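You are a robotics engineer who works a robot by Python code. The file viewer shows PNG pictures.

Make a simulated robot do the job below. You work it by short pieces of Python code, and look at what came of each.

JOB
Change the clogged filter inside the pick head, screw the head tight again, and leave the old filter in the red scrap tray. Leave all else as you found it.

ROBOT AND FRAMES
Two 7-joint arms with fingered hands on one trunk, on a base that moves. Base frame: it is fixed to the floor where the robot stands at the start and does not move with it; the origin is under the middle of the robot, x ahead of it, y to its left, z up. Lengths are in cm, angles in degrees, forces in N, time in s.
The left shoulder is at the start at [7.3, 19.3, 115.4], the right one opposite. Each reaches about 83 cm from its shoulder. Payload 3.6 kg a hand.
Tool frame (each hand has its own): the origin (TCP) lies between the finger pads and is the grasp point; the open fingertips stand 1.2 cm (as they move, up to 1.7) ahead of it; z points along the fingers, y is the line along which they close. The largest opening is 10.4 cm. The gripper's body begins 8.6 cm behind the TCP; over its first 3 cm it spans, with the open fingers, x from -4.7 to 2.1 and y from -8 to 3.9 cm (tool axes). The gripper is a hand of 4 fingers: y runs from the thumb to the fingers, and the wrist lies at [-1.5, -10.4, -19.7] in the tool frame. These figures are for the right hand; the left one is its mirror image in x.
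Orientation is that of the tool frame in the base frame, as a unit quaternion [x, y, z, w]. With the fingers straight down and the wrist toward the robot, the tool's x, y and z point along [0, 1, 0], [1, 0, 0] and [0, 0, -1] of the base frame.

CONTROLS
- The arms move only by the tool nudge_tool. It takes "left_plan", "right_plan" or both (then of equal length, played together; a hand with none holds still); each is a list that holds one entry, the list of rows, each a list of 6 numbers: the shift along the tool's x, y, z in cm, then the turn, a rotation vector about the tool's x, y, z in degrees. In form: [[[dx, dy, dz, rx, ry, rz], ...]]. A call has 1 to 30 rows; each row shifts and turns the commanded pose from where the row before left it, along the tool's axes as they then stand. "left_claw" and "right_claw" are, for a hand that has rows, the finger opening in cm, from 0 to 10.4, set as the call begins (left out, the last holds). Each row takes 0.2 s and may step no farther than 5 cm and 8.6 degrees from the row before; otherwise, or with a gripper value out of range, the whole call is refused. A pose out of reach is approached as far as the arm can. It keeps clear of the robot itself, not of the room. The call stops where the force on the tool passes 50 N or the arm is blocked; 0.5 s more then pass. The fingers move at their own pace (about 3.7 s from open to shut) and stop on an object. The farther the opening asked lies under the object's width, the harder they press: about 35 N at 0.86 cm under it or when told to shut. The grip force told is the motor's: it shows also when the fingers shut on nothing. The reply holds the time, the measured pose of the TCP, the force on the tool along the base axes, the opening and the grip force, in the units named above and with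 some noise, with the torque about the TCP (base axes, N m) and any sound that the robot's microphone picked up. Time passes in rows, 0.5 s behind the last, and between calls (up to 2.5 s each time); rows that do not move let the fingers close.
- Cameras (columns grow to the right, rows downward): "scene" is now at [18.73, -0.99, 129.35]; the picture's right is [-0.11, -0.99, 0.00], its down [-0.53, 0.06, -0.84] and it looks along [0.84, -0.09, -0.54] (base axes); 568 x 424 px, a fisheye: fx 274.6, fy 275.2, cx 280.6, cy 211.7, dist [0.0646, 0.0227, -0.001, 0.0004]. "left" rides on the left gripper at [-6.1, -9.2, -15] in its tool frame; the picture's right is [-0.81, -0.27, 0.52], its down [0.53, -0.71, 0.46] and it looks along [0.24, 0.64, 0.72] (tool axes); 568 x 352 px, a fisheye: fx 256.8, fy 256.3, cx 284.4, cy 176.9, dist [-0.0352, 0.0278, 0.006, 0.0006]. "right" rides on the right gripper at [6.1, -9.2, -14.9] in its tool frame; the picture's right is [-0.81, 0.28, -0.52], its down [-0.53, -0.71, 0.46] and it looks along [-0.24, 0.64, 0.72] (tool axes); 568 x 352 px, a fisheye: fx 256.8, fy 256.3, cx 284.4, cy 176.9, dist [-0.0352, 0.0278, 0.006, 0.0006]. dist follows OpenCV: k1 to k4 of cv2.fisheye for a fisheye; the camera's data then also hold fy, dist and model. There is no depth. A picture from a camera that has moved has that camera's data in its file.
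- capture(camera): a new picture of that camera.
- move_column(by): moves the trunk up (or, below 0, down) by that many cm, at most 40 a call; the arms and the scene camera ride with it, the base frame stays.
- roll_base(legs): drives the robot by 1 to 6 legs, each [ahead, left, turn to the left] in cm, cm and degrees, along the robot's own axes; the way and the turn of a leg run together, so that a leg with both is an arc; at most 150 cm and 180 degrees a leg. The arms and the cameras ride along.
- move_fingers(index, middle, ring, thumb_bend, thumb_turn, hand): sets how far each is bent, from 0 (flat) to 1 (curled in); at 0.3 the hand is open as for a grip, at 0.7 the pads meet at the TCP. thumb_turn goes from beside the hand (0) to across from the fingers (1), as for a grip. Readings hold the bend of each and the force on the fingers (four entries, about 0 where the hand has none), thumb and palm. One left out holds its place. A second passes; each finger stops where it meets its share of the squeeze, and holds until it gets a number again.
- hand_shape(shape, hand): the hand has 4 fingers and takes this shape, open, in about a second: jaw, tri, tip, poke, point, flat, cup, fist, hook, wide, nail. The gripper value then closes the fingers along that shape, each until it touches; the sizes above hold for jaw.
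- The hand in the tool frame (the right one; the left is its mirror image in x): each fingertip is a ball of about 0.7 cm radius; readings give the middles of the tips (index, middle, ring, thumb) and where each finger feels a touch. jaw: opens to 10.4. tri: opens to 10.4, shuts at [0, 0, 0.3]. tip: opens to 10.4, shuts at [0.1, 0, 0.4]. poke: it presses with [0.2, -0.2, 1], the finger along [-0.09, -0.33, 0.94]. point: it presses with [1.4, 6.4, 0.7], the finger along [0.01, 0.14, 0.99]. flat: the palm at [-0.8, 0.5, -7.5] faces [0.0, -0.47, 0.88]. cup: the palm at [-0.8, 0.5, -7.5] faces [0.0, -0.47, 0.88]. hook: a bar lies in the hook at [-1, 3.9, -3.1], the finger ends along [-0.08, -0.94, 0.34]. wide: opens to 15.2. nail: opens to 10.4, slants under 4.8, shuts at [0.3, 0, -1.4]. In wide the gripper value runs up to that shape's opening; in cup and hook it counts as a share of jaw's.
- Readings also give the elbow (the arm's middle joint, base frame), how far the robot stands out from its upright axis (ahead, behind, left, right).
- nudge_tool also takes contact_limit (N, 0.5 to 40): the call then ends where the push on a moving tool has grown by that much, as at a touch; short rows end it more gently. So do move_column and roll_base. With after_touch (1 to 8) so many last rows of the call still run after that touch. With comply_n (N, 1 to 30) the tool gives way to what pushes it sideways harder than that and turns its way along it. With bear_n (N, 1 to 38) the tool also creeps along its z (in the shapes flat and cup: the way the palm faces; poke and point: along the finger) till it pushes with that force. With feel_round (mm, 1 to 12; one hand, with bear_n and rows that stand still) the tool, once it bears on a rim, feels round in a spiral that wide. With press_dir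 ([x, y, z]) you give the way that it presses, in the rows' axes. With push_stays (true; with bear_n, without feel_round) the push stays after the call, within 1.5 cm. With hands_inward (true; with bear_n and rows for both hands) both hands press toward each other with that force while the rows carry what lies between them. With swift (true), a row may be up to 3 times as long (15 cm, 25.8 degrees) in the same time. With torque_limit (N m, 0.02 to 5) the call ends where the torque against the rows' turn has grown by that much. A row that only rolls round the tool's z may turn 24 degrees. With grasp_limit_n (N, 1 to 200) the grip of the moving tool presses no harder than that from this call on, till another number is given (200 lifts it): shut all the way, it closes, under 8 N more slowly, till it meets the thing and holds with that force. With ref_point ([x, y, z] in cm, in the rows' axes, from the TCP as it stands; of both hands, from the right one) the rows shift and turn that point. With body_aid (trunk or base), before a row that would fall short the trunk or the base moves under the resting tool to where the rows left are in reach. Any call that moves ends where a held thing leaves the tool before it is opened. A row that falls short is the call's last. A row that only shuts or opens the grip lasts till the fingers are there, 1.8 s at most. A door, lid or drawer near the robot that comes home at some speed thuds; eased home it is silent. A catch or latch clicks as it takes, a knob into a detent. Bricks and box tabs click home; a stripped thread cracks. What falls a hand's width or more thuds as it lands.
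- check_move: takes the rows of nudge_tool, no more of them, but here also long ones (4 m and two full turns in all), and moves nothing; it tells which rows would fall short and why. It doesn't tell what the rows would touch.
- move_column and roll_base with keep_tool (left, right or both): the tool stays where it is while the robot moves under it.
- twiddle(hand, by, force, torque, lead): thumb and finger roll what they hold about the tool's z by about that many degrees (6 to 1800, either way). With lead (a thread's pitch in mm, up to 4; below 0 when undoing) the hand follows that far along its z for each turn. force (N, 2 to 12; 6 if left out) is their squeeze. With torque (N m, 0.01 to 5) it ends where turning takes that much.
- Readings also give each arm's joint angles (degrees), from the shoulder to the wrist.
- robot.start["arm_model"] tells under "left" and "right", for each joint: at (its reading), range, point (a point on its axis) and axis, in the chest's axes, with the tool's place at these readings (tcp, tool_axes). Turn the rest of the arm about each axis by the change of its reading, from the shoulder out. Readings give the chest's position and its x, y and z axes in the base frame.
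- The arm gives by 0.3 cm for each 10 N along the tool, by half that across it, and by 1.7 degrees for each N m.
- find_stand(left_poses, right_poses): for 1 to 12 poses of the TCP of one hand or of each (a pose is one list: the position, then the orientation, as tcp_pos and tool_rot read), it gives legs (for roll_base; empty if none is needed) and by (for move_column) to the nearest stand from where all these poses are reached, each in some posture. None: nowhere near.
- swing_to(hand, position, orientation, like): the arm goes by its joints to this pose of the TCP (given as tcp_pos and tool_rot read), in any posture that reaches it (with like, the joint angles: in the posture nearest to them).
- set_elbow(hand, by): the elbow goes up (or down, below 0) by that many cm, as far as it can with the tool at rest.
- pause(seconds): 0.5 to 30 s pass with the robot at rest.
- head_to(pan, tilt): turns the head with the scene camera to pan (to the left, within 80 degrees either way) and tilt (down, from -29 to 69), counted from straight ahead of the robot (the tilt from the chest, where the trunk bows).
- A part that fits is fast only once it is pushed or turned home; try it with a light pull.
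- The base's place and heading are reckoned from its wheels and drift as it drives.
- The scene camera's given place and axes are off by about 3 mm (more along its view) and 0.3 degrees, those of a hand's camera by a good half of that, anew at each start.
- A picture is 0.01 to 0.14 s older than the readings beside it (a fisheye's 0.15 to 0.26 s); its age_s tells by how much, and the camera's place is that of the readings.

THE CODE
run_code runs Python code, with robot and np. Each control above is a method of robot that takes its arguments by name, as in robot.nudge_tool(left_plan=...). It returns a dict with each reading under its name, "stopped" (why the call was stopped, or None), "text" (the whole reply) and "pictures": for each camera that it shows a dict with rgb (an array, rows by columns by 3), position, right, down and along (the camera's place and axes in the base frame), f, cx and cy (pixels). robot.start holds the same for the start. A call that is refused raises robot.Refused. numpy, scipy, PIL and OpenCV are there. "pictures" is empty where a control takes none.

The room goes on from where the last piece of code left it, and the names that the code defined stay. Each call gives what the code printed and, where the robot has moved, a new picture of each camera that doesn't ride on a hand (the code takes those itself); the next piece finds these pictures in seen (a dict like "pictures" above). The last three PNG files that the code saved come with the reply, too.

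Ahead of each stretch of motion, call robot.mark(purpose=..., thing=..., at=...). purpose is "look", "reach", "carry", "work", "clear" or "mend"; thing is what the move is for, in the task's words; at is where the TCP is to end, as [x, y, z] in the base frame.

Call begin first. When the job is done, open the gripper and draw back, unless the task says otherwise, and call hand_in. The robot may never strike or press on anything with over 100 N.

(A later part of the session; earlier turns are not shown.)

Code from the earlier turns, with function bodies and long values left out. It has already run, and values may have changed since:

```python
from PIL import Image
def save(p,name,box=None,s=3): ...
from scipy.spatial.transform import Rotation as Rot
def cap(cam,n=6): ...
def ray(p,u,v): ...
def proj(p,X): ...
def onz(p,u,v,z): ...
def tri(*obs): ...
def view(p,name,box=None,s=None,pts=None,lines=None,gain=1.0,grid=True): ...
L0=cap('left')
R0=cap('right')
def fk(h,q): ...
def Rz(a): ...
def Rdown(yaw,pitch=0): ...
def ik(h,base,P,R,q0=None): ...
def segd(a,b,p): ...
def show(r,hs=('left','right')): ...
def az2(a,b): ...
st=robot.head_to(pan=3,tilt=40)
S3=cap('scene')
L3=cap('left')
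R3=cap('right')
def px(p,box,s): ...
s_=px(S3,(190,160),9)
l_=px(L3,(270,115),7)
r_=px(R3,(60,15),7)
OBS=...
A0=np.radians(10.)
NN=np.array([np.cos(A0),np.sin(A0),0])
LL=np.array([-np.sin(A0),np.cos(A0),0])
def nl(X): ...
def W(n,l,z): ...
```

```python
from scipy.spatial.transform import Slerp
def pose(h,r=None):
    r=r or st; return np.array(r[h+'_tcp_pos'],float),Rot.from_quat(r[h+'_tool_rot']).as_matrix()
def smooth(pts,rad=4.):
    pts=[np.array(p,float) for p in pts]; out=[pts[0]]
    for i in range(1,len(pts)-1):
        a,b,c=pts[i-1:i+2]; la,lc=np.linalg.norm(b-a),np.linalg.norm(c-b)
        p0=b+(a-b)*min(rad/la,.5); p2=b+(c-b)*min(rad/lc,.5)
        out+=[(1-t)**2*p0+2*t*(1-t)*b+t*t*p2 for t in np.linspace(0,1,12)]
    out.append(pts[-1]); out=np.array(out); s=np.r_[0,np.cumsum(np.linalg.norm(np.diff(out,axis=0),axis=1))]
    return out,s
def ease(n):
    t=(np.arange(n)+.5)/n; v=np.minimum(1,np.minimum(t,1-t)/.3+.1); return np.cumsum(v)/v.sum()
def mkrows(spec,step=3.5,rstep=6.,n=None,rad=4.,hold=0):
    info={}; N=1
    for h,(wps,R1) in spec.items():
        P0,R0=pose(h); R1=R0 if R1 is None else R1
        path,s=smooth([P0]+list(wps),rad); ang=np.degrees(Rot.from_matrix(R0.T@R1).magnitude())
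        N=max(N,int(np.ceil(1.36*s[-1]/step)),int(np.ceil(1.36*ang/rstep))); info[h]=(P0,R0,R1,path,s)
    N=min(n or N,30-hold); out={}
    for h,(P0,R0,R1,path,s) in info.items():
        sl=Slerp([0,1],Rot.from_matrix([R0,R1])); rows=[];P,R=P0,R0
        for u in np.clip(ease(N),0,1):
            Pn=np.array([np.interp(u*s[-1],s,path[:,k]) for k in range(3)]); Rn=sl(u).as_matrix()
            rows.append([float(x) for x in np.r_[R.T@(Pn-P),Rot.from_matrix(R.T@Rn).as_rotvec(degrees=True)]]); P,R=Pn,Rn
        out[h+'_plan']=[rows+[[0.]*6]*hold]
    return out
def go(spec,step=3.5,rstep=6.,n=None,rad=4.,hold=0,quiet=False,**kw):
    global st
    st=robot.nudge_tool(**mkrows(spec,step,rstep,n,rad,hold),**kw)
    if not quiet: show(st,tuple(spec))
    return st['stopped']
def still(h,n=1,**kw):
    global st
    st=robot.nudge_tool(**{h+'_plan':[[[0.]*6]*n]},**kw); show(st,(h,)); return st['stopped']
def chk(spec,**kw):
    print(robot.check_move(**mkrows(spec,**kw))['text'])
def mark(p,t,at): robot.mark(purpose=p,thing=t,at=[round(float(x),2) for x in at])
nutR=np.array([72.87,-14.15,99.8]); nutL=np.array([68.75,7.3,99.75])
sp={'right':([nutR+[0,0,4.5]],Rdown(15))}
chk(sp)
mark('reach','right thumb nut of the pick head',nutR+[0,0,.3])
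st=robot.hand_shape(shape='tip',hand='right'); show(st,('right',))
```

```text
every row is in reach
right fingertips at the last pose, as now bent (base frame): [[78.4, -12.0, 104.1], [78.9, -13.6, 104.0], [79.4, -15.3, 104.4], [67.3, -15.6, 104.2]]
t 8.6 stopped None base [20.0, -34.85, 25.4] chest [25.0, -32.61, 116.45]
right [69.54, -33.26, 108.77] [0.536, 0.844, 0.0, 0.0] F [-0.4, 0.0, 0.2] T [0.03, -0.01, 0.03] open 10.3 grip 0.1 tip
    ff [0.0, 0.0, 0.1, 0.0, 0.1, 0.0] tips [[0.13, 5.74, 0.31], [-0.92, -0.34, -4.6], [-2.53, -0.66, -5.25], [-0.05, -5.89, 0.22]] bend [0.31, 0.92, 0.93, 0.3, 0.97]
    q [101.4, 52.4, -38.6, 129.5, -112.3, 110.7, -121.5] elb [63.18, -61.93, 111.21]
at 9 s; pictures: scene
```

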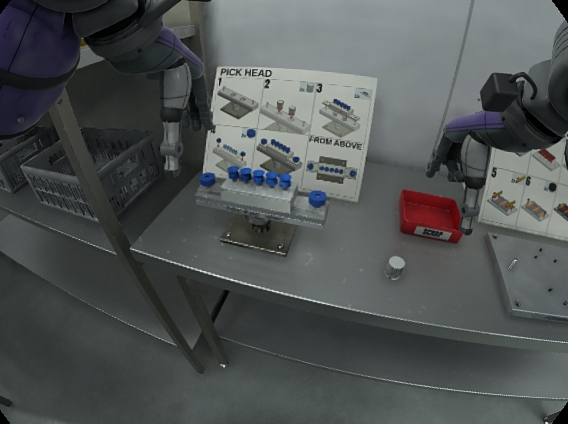

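```python
go({'right':([nutR+[0,-1,7],nutR+[0,0,3.5]],Rdown(15))},right_claw=5.0,step=2.8)
S4=cap('scene');L4=cap('left');R4=cap('right'); st4=st
def tips(h,r=None):
    r=r or st; P,R=pose(h,r); return [P+R@np.array(t) for t in r[h+'_fingertips']]
def circ(C,r,n=37): t=np.linspace(0,2*np.pi,n); return np.array(C)+r*np.c_[np.cos(t),np.sin(t),0*t]
def vat(p,name,X,w=50,hh=None,**kw):
    u,v=proj(p,np.array(X,float)); hh=hh or w; box=[int(u-w),int(v-hh),int(u-w)+2*w,int(v-hh)+2*hh]; s=kw.pop('s',int(500/max(w*.77,hh)))
    view(p,name,box,s=s,gain=kw.pop('gain',1.3),**kw); return px(p,box,s)
T=tips('right')
s_=vat(S4,'a.png',nutR+[0,0,2],pts=[T[0],T[3],nutR]);l_=vat(L4,'b.png',nutR+[0,0,2],pts=[T[0],T[3],nutR]);r_=vat(R4,'c.png',nutR+[0,0,2],w=70,pts=[T[0],T[3],nutR],lines=[circ(nutR,1.5),circ(nutR-[0,0,1.3],1.5)])
```

```text
t 11.2 stopped None base [20.0, -34.85, 25.4] chest [25.0, -32.6, 116.48]
right [72.94, -14.02, 103.48] [0.607, 0.795, -0.002, 0.001] F [0.6, 0.2, 0.5] T [0.01, 0.02, -0.01] open 4.91 grip 0.0 tip
    ff [0.0, 0.1, 0.0, 0.0, 0.1, 0.0] tips [[-0.01, 3.17, 0.45], [-0.85, -0.36, -4.74], [-2.53, -0.67, -5.48], [0.02, -3.3, 0.25]] bend [0.51, 0.93, 0.95, 0.51, 1.0]
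    q [117.6, 24.0, -73.8, 100.3, -126.2, 100.3, -102.6] elb [65.78, -45.89, 115.59]
  >> right joints allow a turn about the tool's z of: [100.0, -60.0]
a.png box [266, 136, 366, 236] scale 10
b.png box [368, 75, 468, 175] scale 10
c.png box [202, 164, 342, 304] scale 7
at 11 s; pictures: scene, a.png, b.png, c.png
```

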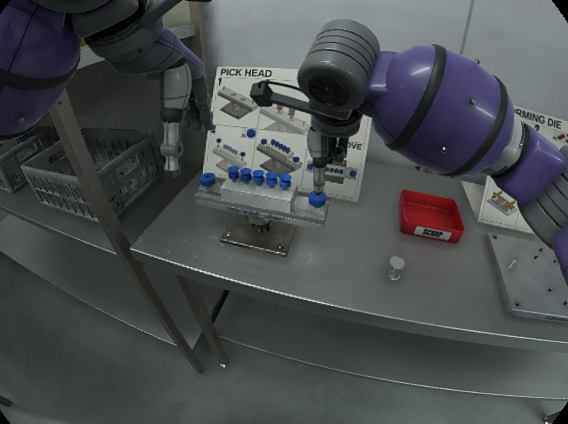

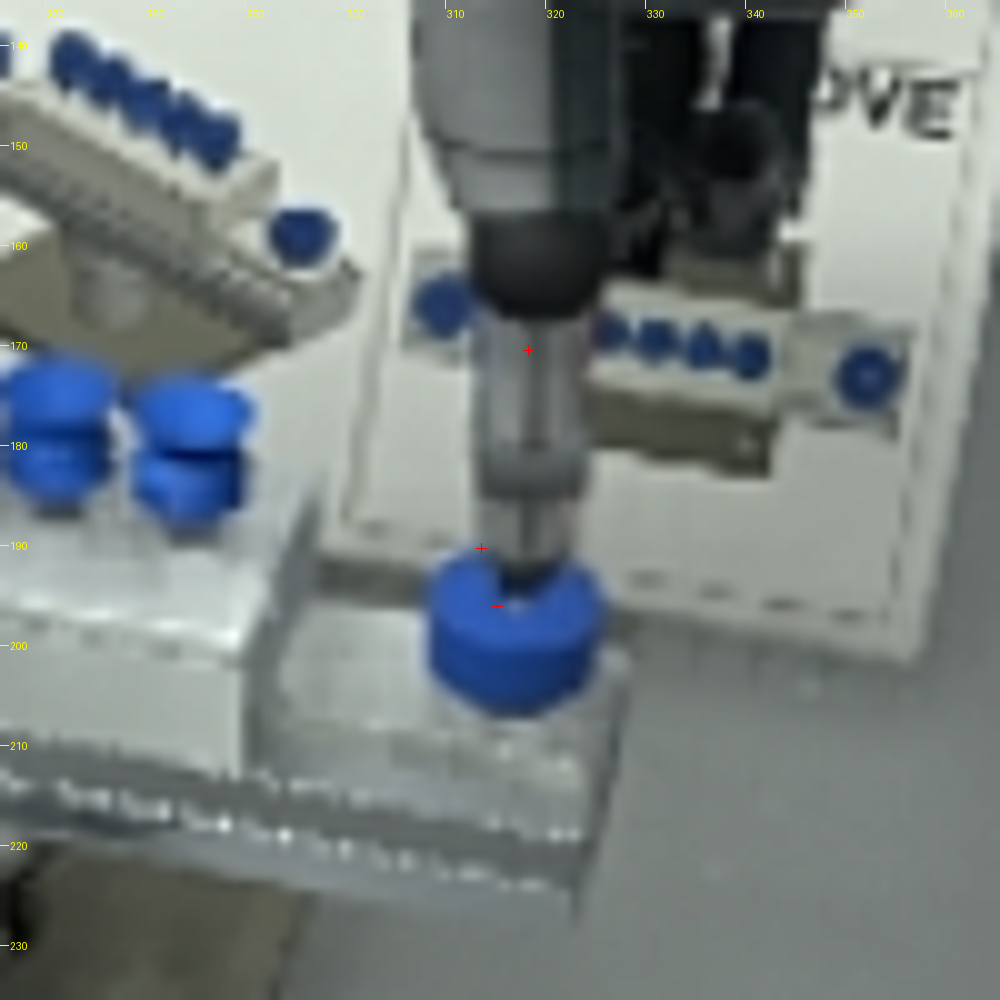

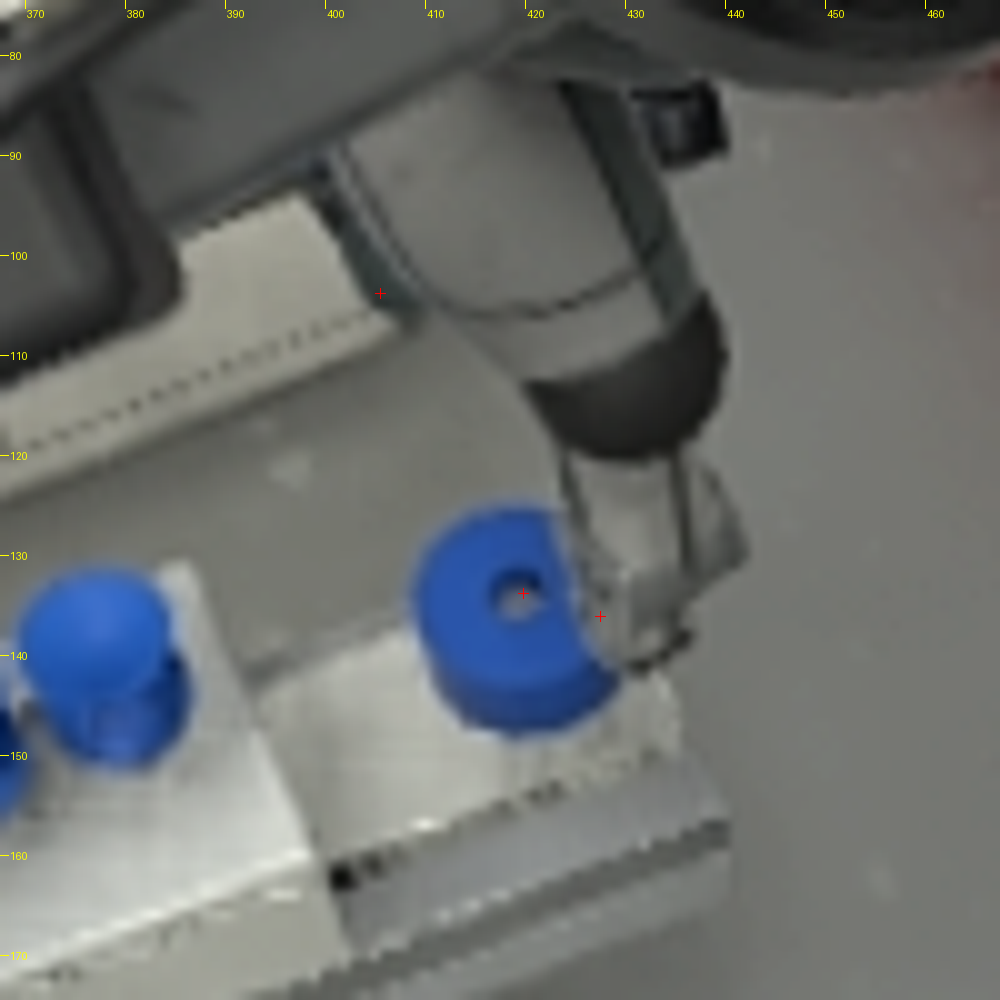

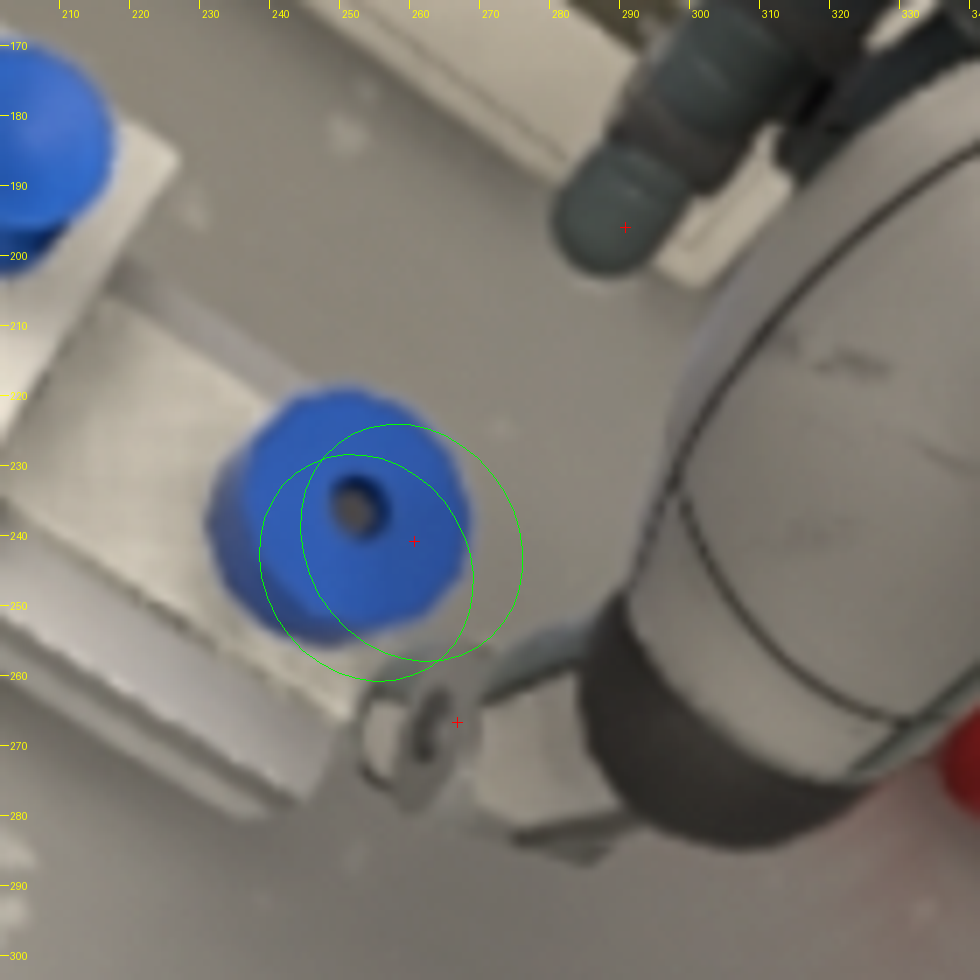

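```python
def ball(p,X,r=.7):
    d=X-p['position']; d/=np.linalg.norm(d); a=np.cross(d,[0,0,1.]); a/=np.linalg.norm(a); b=np.cross(d,a)
    return [X+r*(np.cos(t)*a+np.sin(t)*b) for t in np.linspace(0,2*np.pi,37)]
T0=tips('right',robot.start); TL=tips('left',robot.start)
vat(R4,'a.png',T[0],w=25,lines=[ball(R4,T[0])],s=14,gain=1.8)
vat(R0,'b.png',T0[1],w=30,lines=[ball(R0,t) for t in T0],s=12,gain=2.2)
vat(L0,'c.png',TL[1],w=30,lines=[ball(L0,t) for t in TL],s=12,gain=2.2)
def cat(names,out):
    ims=[Image.open(n) for n in names]; im=Image.new('RGB',(sum(i.width for i in ims),max(i.height for i in ims))); x=0
    for i in ims: im.paste(i,(x,0)); x+=i.width
    im.save(out)
```

```text
a.png box [265, 170, 315, 220] scale 14
b.png box [278, 146, 338, 206] scale 12
c.png box [230, 147, 290, 207] scale 12
at 11 s; pictures: a.png, b.png, c.png
```

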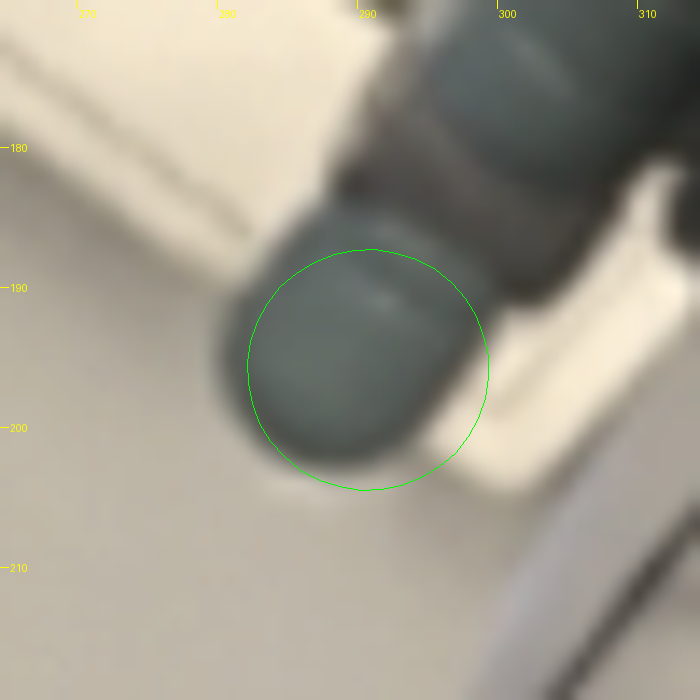

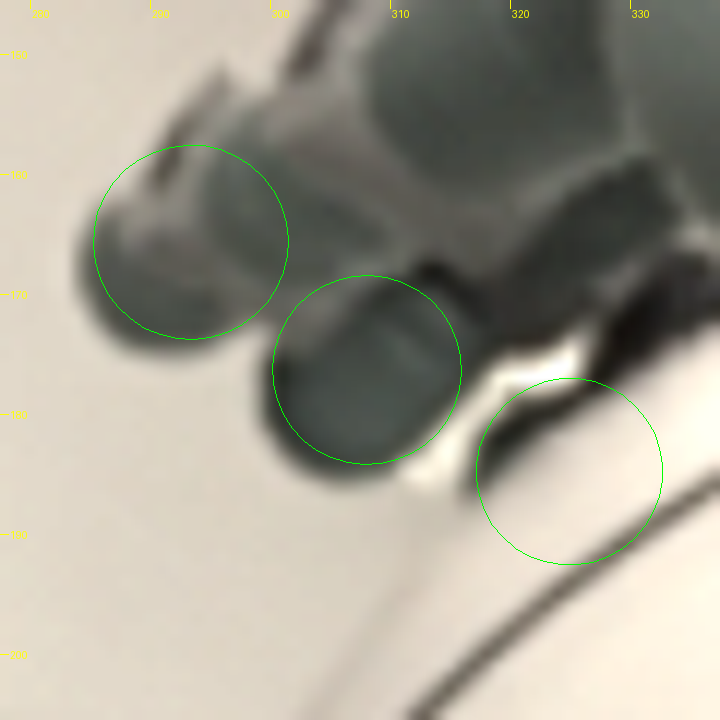

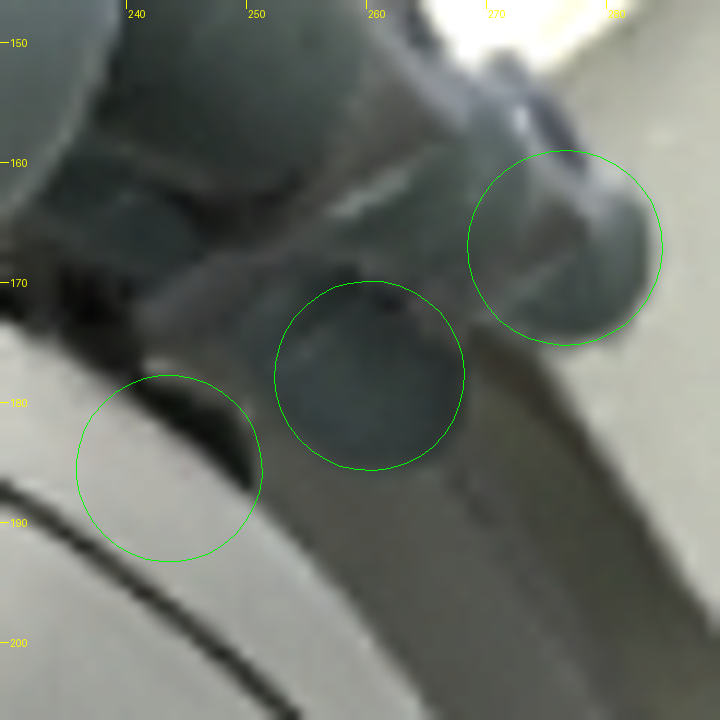

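```python
_cap=cap
def cap(cam,n=6):
    p=_cap(cam,n)
    if cam=='right': p['cx']-=2
    if cam=='left': p['cx']-=1
    return p
R4['cx']-=2
nR=onz(R4,252.9,235.9,99.8); print(nR)
mark('reach','right thumb nut of the pick head',nR+[0,0,-.25])
go({'right':([nR+[0,0,1.8],nR+[0,0,-.25]],Rdown(15))},step=1.0,contact_limit=6)
S5=cap('scene');L5=cap('left');R5=cap('right');T=tips('right')
s_=vat(S5,'a.png',nR,w=40,pts=[T[0],T[3],nR]);l_=vat(L5,'b.png',nR,w=40,pts=[T[0],T[3],nR]);r_=vat(R5,'c.png',nR,w=60,pts=[T[0],T[3],nR],lines=[circ(nR,1.5),circ(nR-[0,0,1.2],1.5)])
```

```text
[ 72.83213553 -13.49568877  99.8       ]
t 13.4 stopped None base [20.0, -34.85, 25.4] chest [25.0, -32.62, 116.48]
right [72.95, -13.53, 99.66] [0.611, 0.792, 0.0, -0.003] F [-1.0, -0.4, -0.8] T [-0.02, 0.02, 0.01] open 4.91 grip 0.0 tip
    ff [0.1, 0.0, 0.1, 0.0, 0.0, 0.1] tips [[-0.01, 3.17, 0.45], [-0.85, -0.36, -4.74], [-2.53, -0.67, -5.48], [0.02, -3.3, 0.25]] bend [0.51, 0.93, 0.95, 0.51, 1.0]
    q [113.9, 24.0, -76.5, 100.8, -129.8, 97.3, -99.9] elb [66.01, -45.89, 113.39]
  >> right joints allow a turn about the tool's z of: [110.0, -60.0]
a.png box [271, 155, 351, 235] scale 12
b.png box [374, 95, 454, 175] scale 12
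c.png box [220, 166, 340, 286] scale 8
at 13 s; pictures: scene, a.png, b.png, c.png
```

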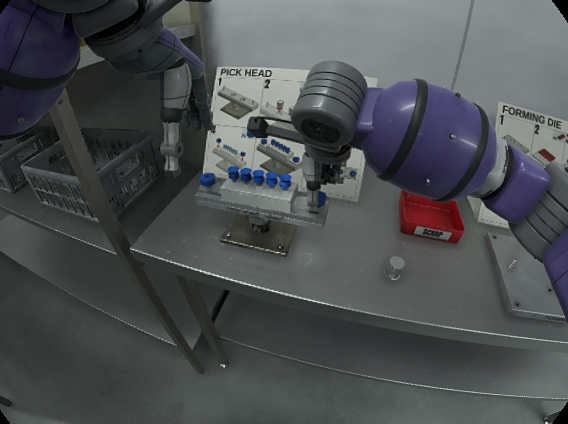

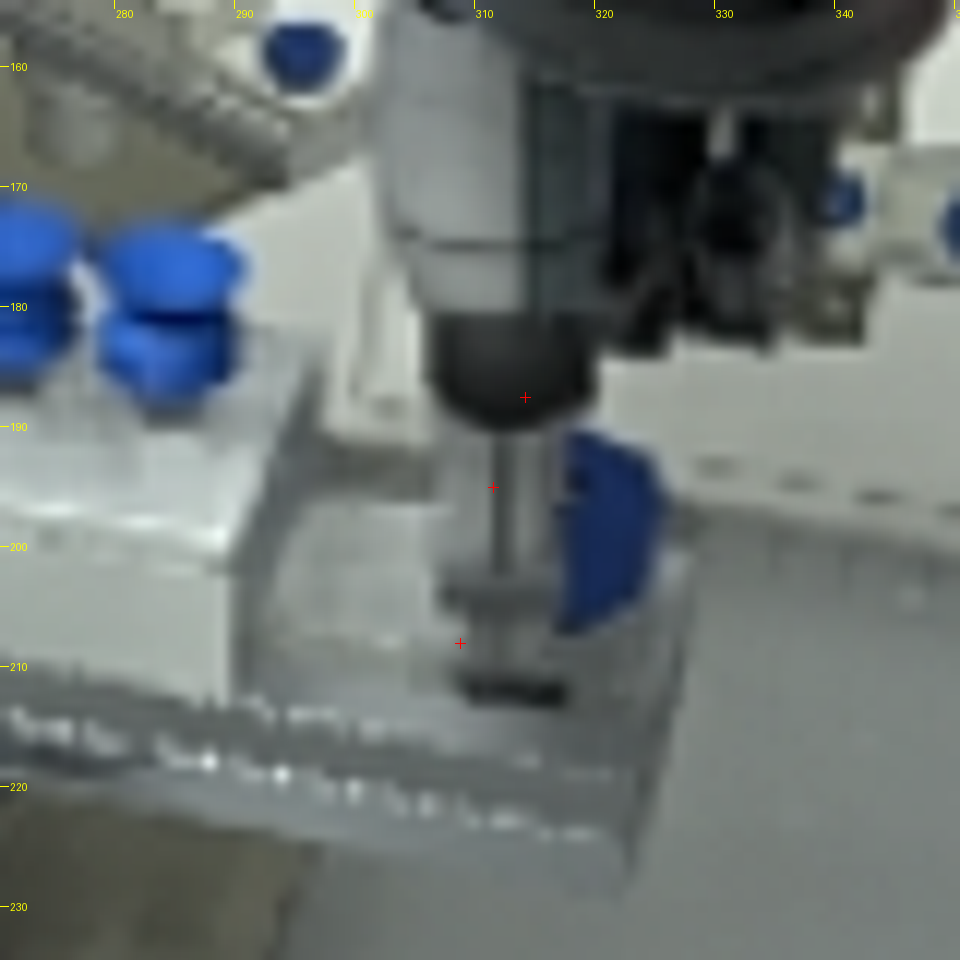

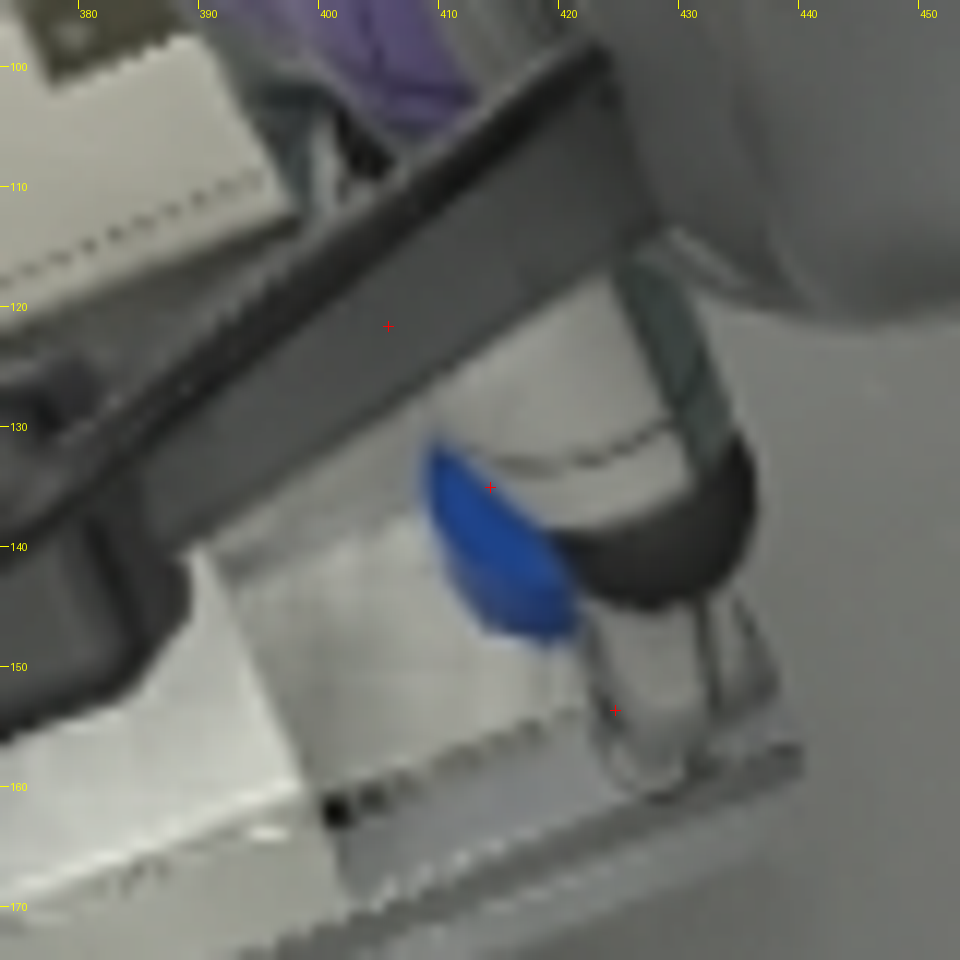

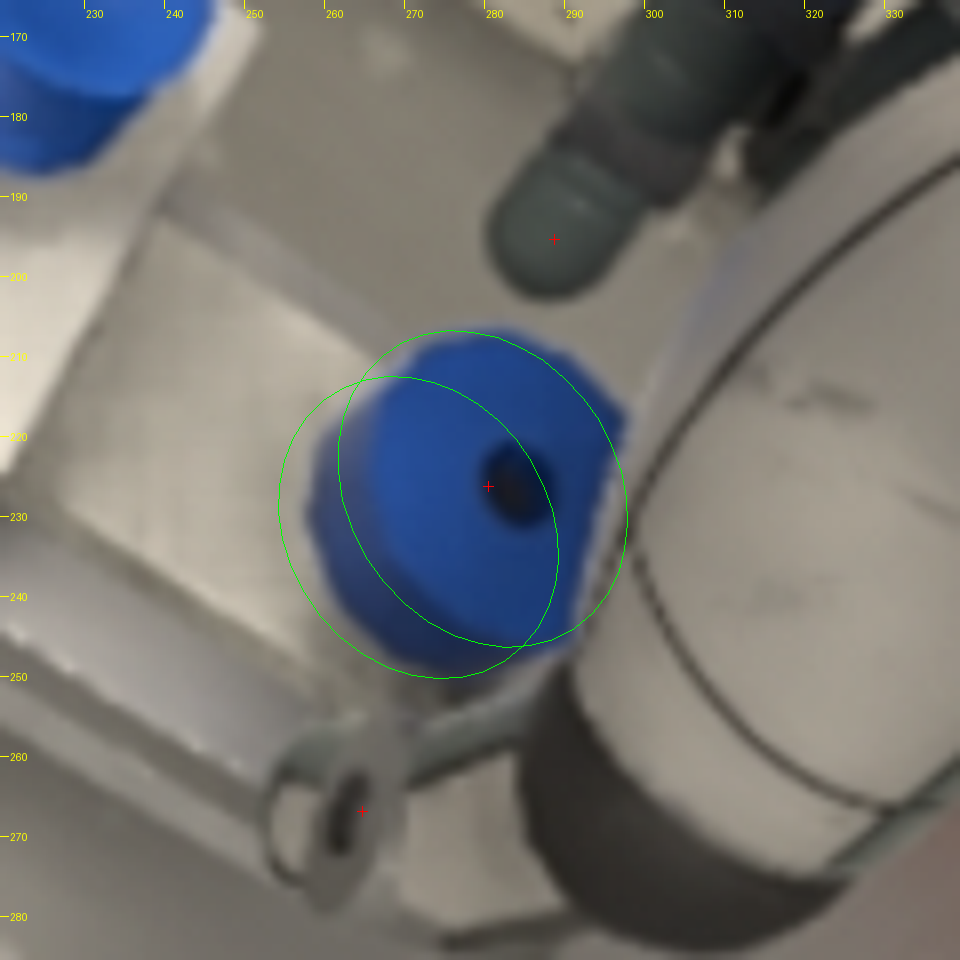

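```python
nR=onz(*r_(518,484),99.8); P,R=pose('right'); print(nR,R.T@(nR-P))
go({'right':([nR+[0,0,-.22]],Rdown(15))},n=2,right_claw=3.8)
mark('work','right thumb nut of the pick head',nR+[0,0,1])
st=robot.twiddle(hand='right',by=-360,lead=-1.25,force=8); show(st,('right',))
R6=cap('right');T=tips('right'); S6=cap('scene')
s_=vat(S6,'a.png',nR,w=40,pts=[T[0],T[3],nR])
r_=vat(R6,'c.png',nR,w=60,pts=[T[0],T[3],nR],lines=[circ(nR,1.5),circ(nR-[0,0,1.2],1.5)])
```

```text
[ 73.0705611  -13.70880747  99.8       ] [-0.20288293  0.07071816 -0.14122517]
t 14.3 stopped None base [20.0, -34.85, 25.4] chest [25.01, -32.6, 116.48]
right [73.0, -13.66, 99.5] [0.611, 0.792, 0.002, 0.004] F [1.3, 0.7, 0.3] T [0.03, 0.03, 0.01] open 3.46 grip 0.2 tip
    ff [1.9, 0.1, 0.1, 0.0, 0.0, 0.0] tips [[0.01, 2.34, 0.4], [-0.92, -0.42, -4.87], [-2.44, -0.73, -5.62], [0.0, -2.35, 0.19]] bend [0.58, 0.93, 0.95, 0.57, 1.0]
    q [113.9, 24.3, -76.9, 101.3, -130.4, 97.4, -99.8] elb [65.95, -46.16, 113.47]
  >> right_touch: [[-0.12, 1.77, 0.37], -, -, -]
  >> right joints allow a turn about the tool's z of: [110.0, -60.0]
t 59.4 stopped None base [20.0, -34.85, 25.4] chest [25.0, -32.61, 116.48]
right [73.2, -13.88, 99.55] [0.606, 0.795, 0.0, 0.0] F [-0.6, -0.7, 0.1] T [-0.01, 0.02, -0.02] open 3.67 grip 0.0 tip
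    ff [0.0, 0.0, 0.0, 0.0, 0.0, 0.0] tips [[-0.02, 2.48, 0.41], [-0.94, -0.41, -4.95], [-2.48, -0.75, -5.66], [-0.01, -2.61, 0.27]] bend [0.56, 0.94, 0.96, 0.56, 1.0]
    q [133.4, 25.2, -100.8, 101.1, -115.5, 80.8, -90.7] elb [65.24, -46.86, 122.25]
  >> left_mean force: [-0.2, 0.15, 0.22]
  >> right_mean force: [-0.22, 0.06, -0.45]
  >> fingers rolled: -360.0
  >> strokes: 5
a.png box [273, 154, 353, 234] scale 12
c.png box [219, 164, 339, 284] scale 8
at 59 s; pictures: scene, a.png, c.png
```

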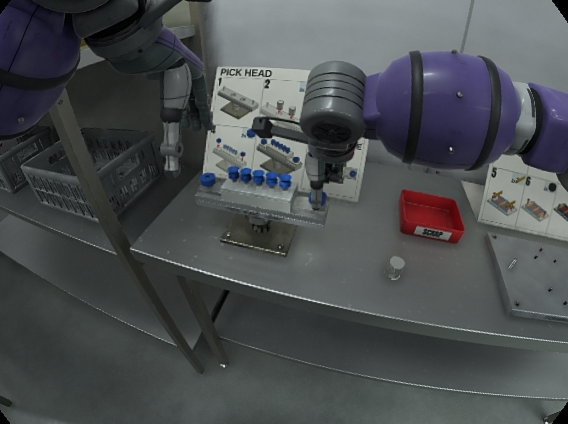

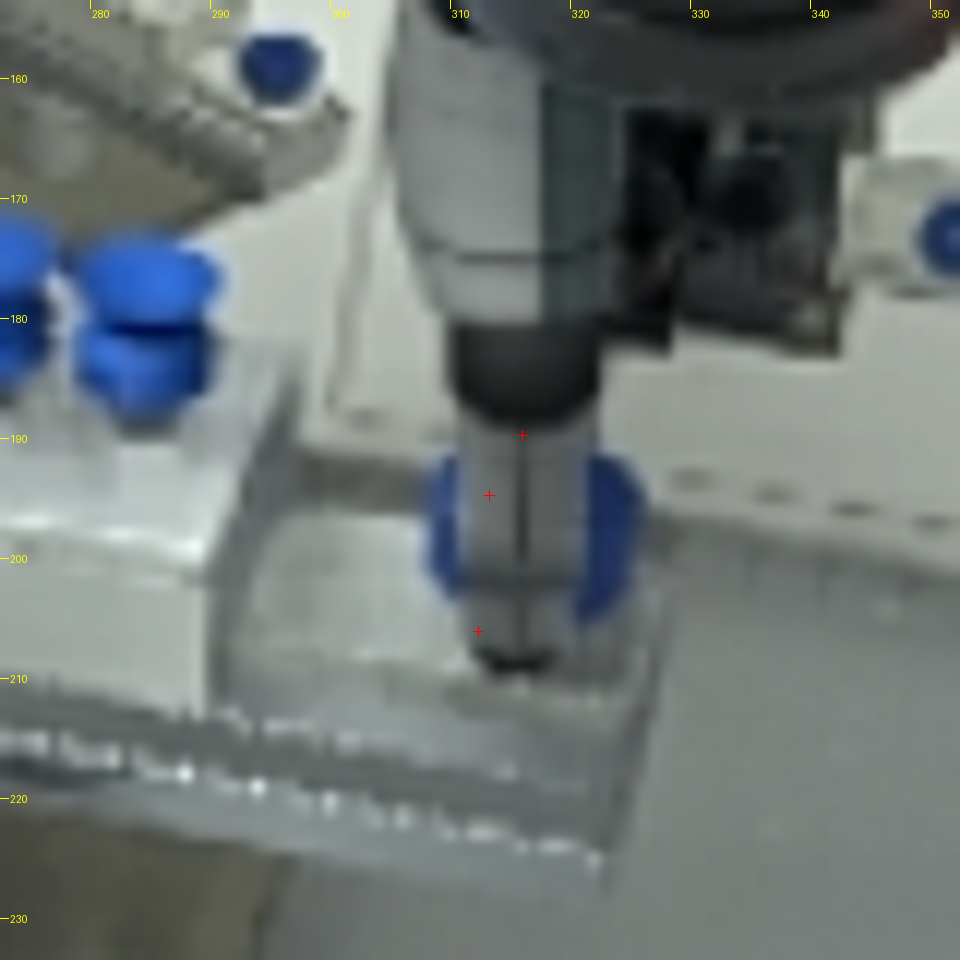

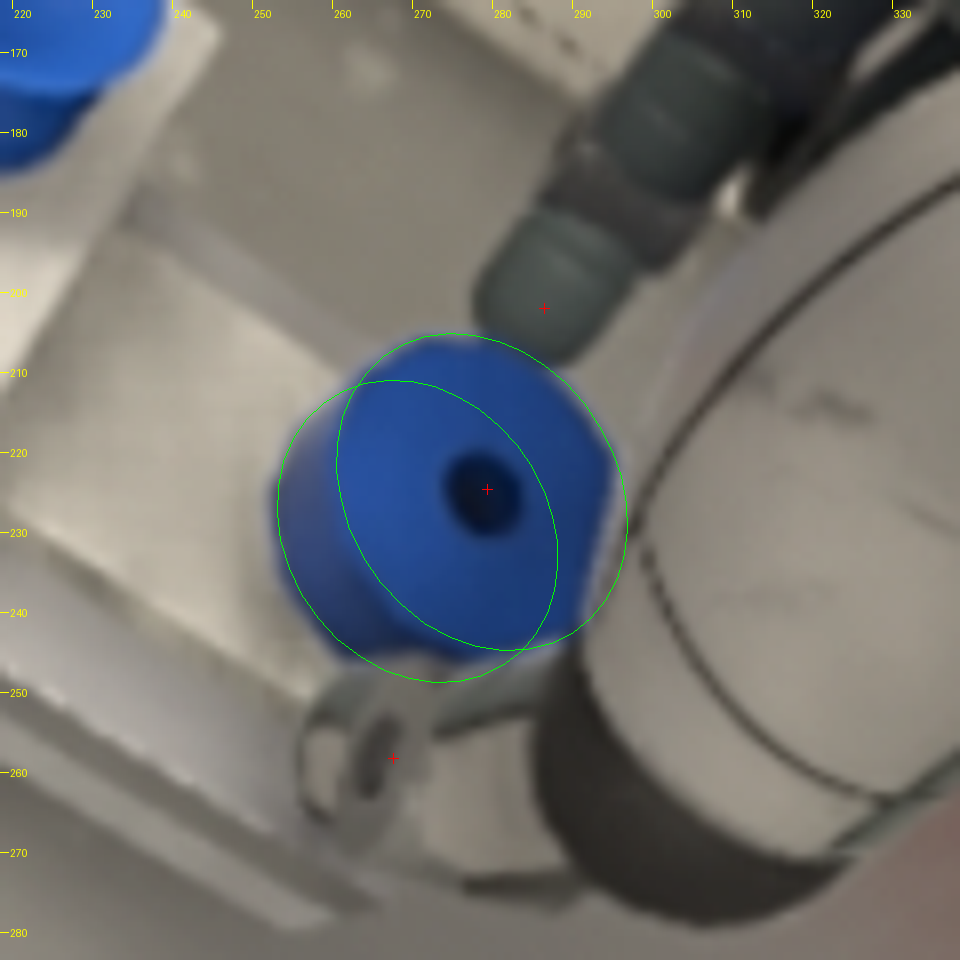

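```python
import time; t0=time.time()
st=robot.twiddle(hand='right',by=-720,lead=-1.25,force=8); show(st,('right',)); print(time.time()-t0)
R7=cap('right');T=tips('right'); S7=cap('scene')
vat(S6,'a1.png',nR,w=25,s=12);vat(S7,'a2.png',nR,w=25,s=12);cat(['a1.png','a2.png'],'a.png')
import os
os.remove('a1.png');os.remove('a2.png')
r_=vat(R7,'c.png',nR,w=60,pts=[T[0],T[3],nR],lines=[circ(nR,1.5),circ(nR-[0,0,1.2],1.5)])
```

```text
t 123.8 stopped None base [20.0, -34.85, 25.4] chest [25.0, -32.61, 116.48]
right [73.11, -13.68, 99.72] [0.299, 0.954, 0.001, 0.005] F [-0.9, -0.8, -0.1] T [0.01, 0.01, -0.03] open 3.85 grip 0.0 tip
    ff [0.0, 0.0, 0.0, 0.0, 0.0, 0.0] tips [[-0.04, 2.68, 0.38], [-0.89, -0.39, -4.85], [-2.55, -0.72, -5.69], [0.02, -2.66, 0.26]] bend [0.54, 0.93, 0.96, 0.55, 1.0]
    q [130.9, 34.7, -98.3, 100.9, -106.0, 57.6, -136.8] elb [65.79, -51.85, 120.59]
  >> left_mean force: [0.14, 0.1, 0.14]
  >> right_mean force: [0.34, -0.73, -0.14]
  >> fingers rolled: -580.0
  >> strokes: 7
68.05107522010803
a1.png box [288, 169, 338, 219] scale 12
a2.png box [288, 169, 338, 219] scale 12
c.png box [220, 166, 340, 286] scale 8
at 124 s; pictures: scene, a.png, c.png
```

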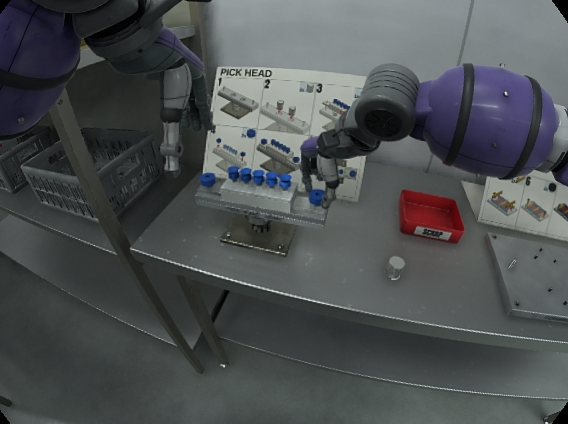

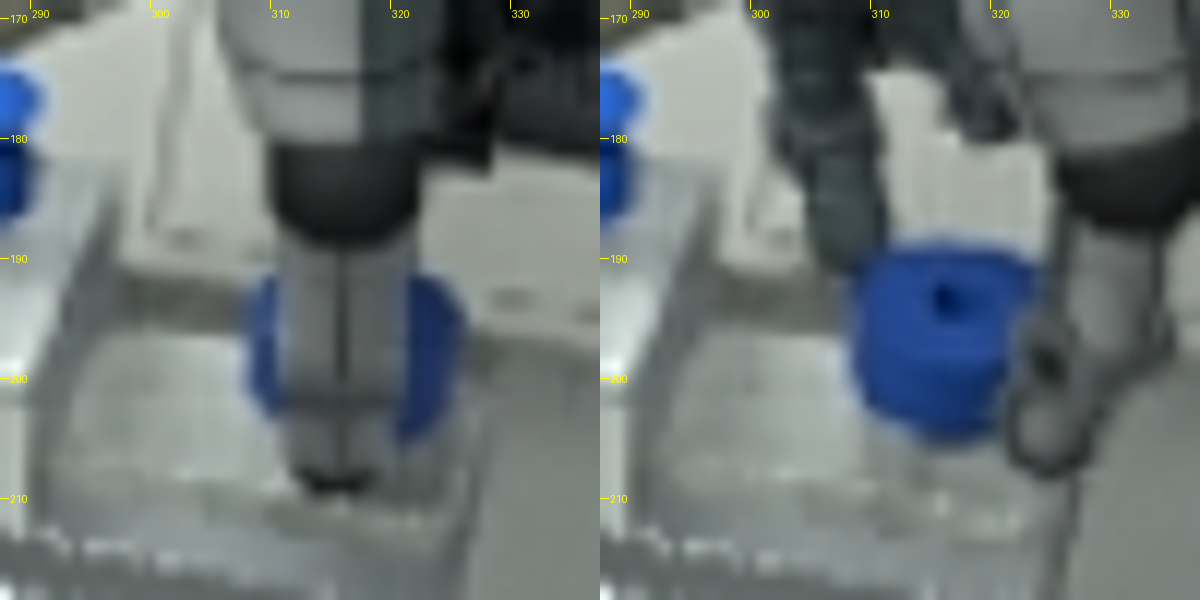

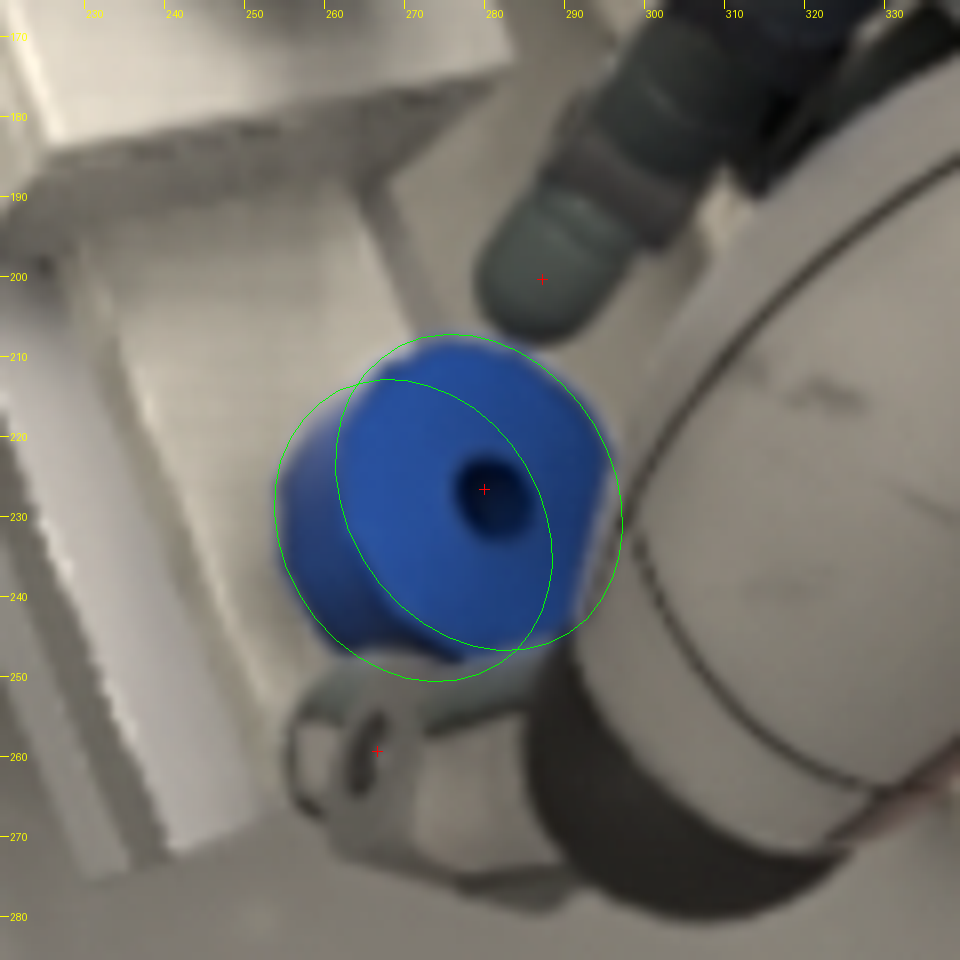

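```python
print(st['text']); print([k for k in st if k not in robot.start])
```

```text
t: 123.8
left_tcp_pos: [56.54, -3.21, 114.59]
left_tool_rot: [0.536, 0.844, 0.0, -0.001]
left_wrist_force: [0.4, 0.1, -0.3]
left_mean force: [0.14, 0.1, 0.14]
left_wrist_torque: [-0.01, -0.03, -0.01]
left_opening: 10.35
left_grasp_force: 0.1
left_shape: jaw
left_bend: [0.3, 0.3, 0.3, 0.3, 0.97]
left_finger forces: [0.0, 0.0, 0.0, 0.0, 0.1, 0.0]
left_fingertips: [[-0.66, 5.81, 0.33], [1.14, 5.89, 0.38], [2.8, 5.94, 0.05], [-0.07, -5.84, 0.26]]
left_joint angles: [121.2, 41.9, -52.4, 120.7, 73.2, -112.8, 66.9]
left_elbow: [32.71, 13.23, 118.12]
right_tcp_pos: [73.11, -13.68, 99.72]
right_tool_rot: [0.299, 0.954, 0.001, 0.005]
right_wrist_force: [-0.9, -0.8, -0.1]
right_mean force: [0.34, -0.73, -0.14]
right_wrist_torque: [0.01, 0.01, -0.03]
right_opening: 3.85
right_grasp_force: 0.0
right_shape: tip
right_bend: [0.54, 0.93, 0.96, 0.55, 1.0]
right_finger forces: [0.0, 0.0, 0.0, 0.0, 0.0, 0.0]
right_fingertips: [[-0.04, 2.68, 0.38], [-0.89, -0.39, -4.85], [-2.55, -0.72, -5.69], [0.02, -2.66, 0.26]]
right_joint angles: [130.9, 34.7, -98.3, 100.9, -106.0, 57.6, -136.8]
right_elbow: [65.79, -51.85, 120.59]
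trunk travel left (down, up): [-38.8, 14.8]
robot x, y, heading: [20.0, -34.85, 25.4]
stands out: [62.4, 26.2, 45.9, 41.3]
chest position: [25.0, -32.61, 116.48]
chest axes: [[0.7901, 0.3718, -0.4873], [-0.4258, 0.9048, 0.0], [0.4409, 0.2075, 0.8732]]
head pan, tilt: [2.9, 40.0]
fingers rolled: -580.0
strokes: 7
['left_mean force', 'right_mean force', 'fingers rolled', 'strokes']
at 124 s; pictures: none, as the robot has not moved
```

```python
def yaw(h):
    R=pose(h)[1]; return float(np.degrees(np.arctan2(R[1,1],R[0,1])))
st=robot.twiddle(hand='right',by=-1800,lead=-1.25,force=8); show(st,('right',)); print(yaw('right'))
R8=cap('right');T=tips('right'); S8=cap('scene')
vat(S8,'a.png',nR,w=25,s=12)
r_=vat(R8,'c.png',nR,w=60,s=6,pts=[T[0],T[3],nR],lines=[circ(nR,1.5),circ(nR-[0,0,1.2],1.5)])
```

```text
t 183.9 stopped it has come off its thread and is still held base [20.0, -34.85, 25.4] chest [25.0, -32.61, 116.48]
right [73.25, -13.72, 100.36] [0.3, 0.954, -0.003, 0.008] F [-0.5, -0.5, -1.0] T [0.0, 0.02, 0.0] open 2.5 grip 8.0 tip
    ff [7.7, 0.0, 0.0, 0.0, 7.8, 0.0] tips [[0.02, 1.94, 0.39], [-0.84, -0.29, -5.83], [-2.48, -0.48, -6.5], [0.05, -2.04, 0.3]] bend [0.6, 1.0, 1.0, 0.6, 1.0]
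    q [131.5, 34.4, -98.0, 100.5, -105.0, 58.6, -137.4] elb [65.3, -51.59, 121.19]
  >> right_touch: [[-0.02, 1.42, 0.43], -, -, [0.06, -1.5, 0.23]]
  >> fingers rolled: -540.0
  >> strokes: 7
55.086432175034545
a.png box [288, 169, 338, 219] scale 12
c.png box [213, 169, 333, 289] scale 6
at 184 s; pictures: scene, a.png, c.png
```

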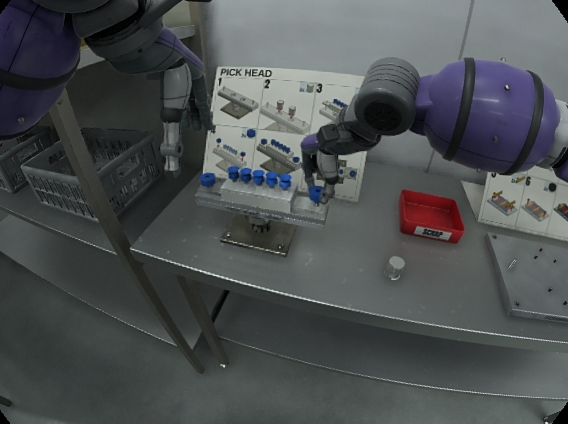

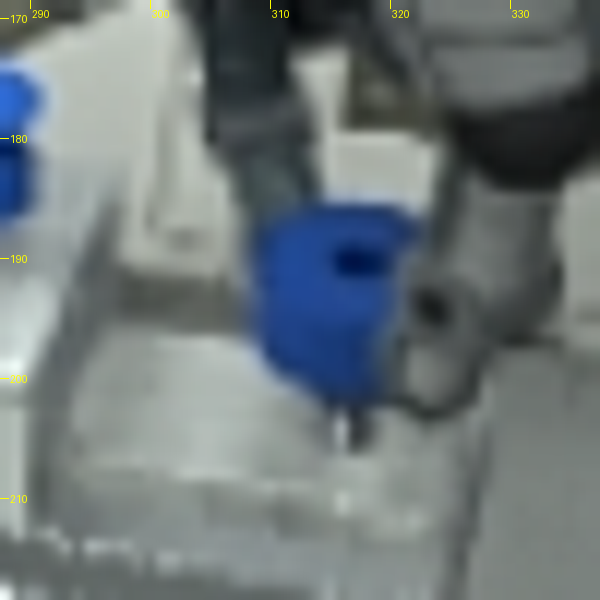

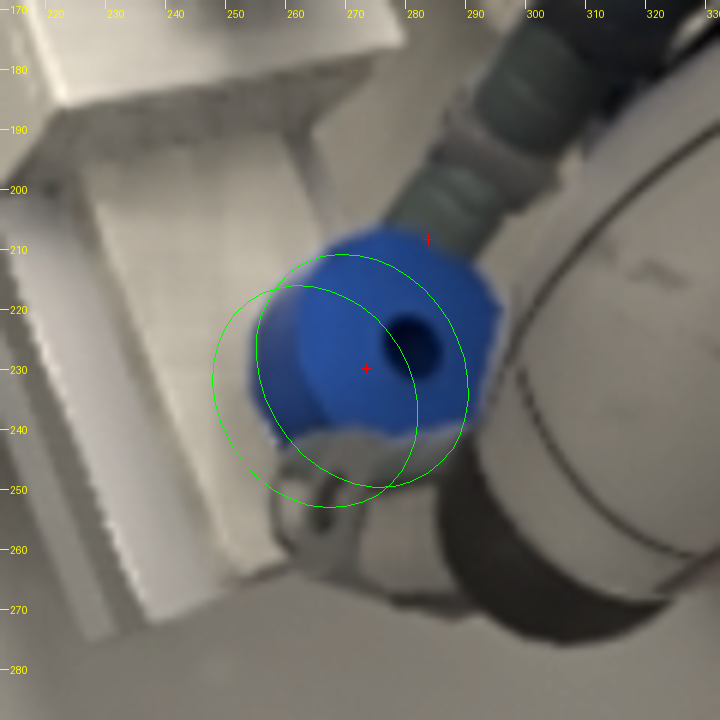

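```python
offR=pose('right'); st8=st
spotR=W(70,-35.5,90.2)
mark('carry','right thumb nut, to the table',spotR)
go({'right':([offR[0]+[0,0,3.0]],None)},step=.8,contact_limit=5)
R9=cap('right'); S9=cap('scene'); L9=cap('left'); st9=st
s_=vat(S9,'a.png',nR,w=30,s=12);l_=vat(L9,'b.png',nR,w=30,s=12)
r_=vat(R9,'c.png',nR,w=60,s=8,pts=[nR])
```

```text
t 185.6 stopped None base [20.0, -34.85, 25.4] chest [25.0, -32.62, 116.48]
right [73.0, -13.78, 103.3] [0.3, 0.954, -0.003, 0.008] F [-0.3, -0.2, 0.1] T [0.01, 0.01, -0.01] open 2.19 grip 35.1 tip
    ff [30.3, 0.0, 0.0, 0.1, 30.3, 0.1] tips [[-0.04, 2.0, 0.48], [-0.77, -0.16, -5.87], [-2.57, -0.4, -6.51], [-0.12, -1.83, 0.16]] bend [0.6, 1.0, 1.0, 0.62, 1.0]
    q [134.0, 34.3, -95.9, 99.9, -101.5, 61.4, -139.1] elb [65.07, -51.78, 122.06]
  >> right_touch: [[-0.02, 1.56, 0.32], -, -, [-0.08, -1.31, 0.21]]
  >> right joints allow a turn about the tool's z of: [140.0, -20.0]
a.png box [283, 164, 343, 224] scale 12
b.png box [385, 103, 445, 163] scale 12
c.png box [196, 178, 316, 298] scale 8
at 186 s; pictures: scene, a.png, b.png, c.png
```

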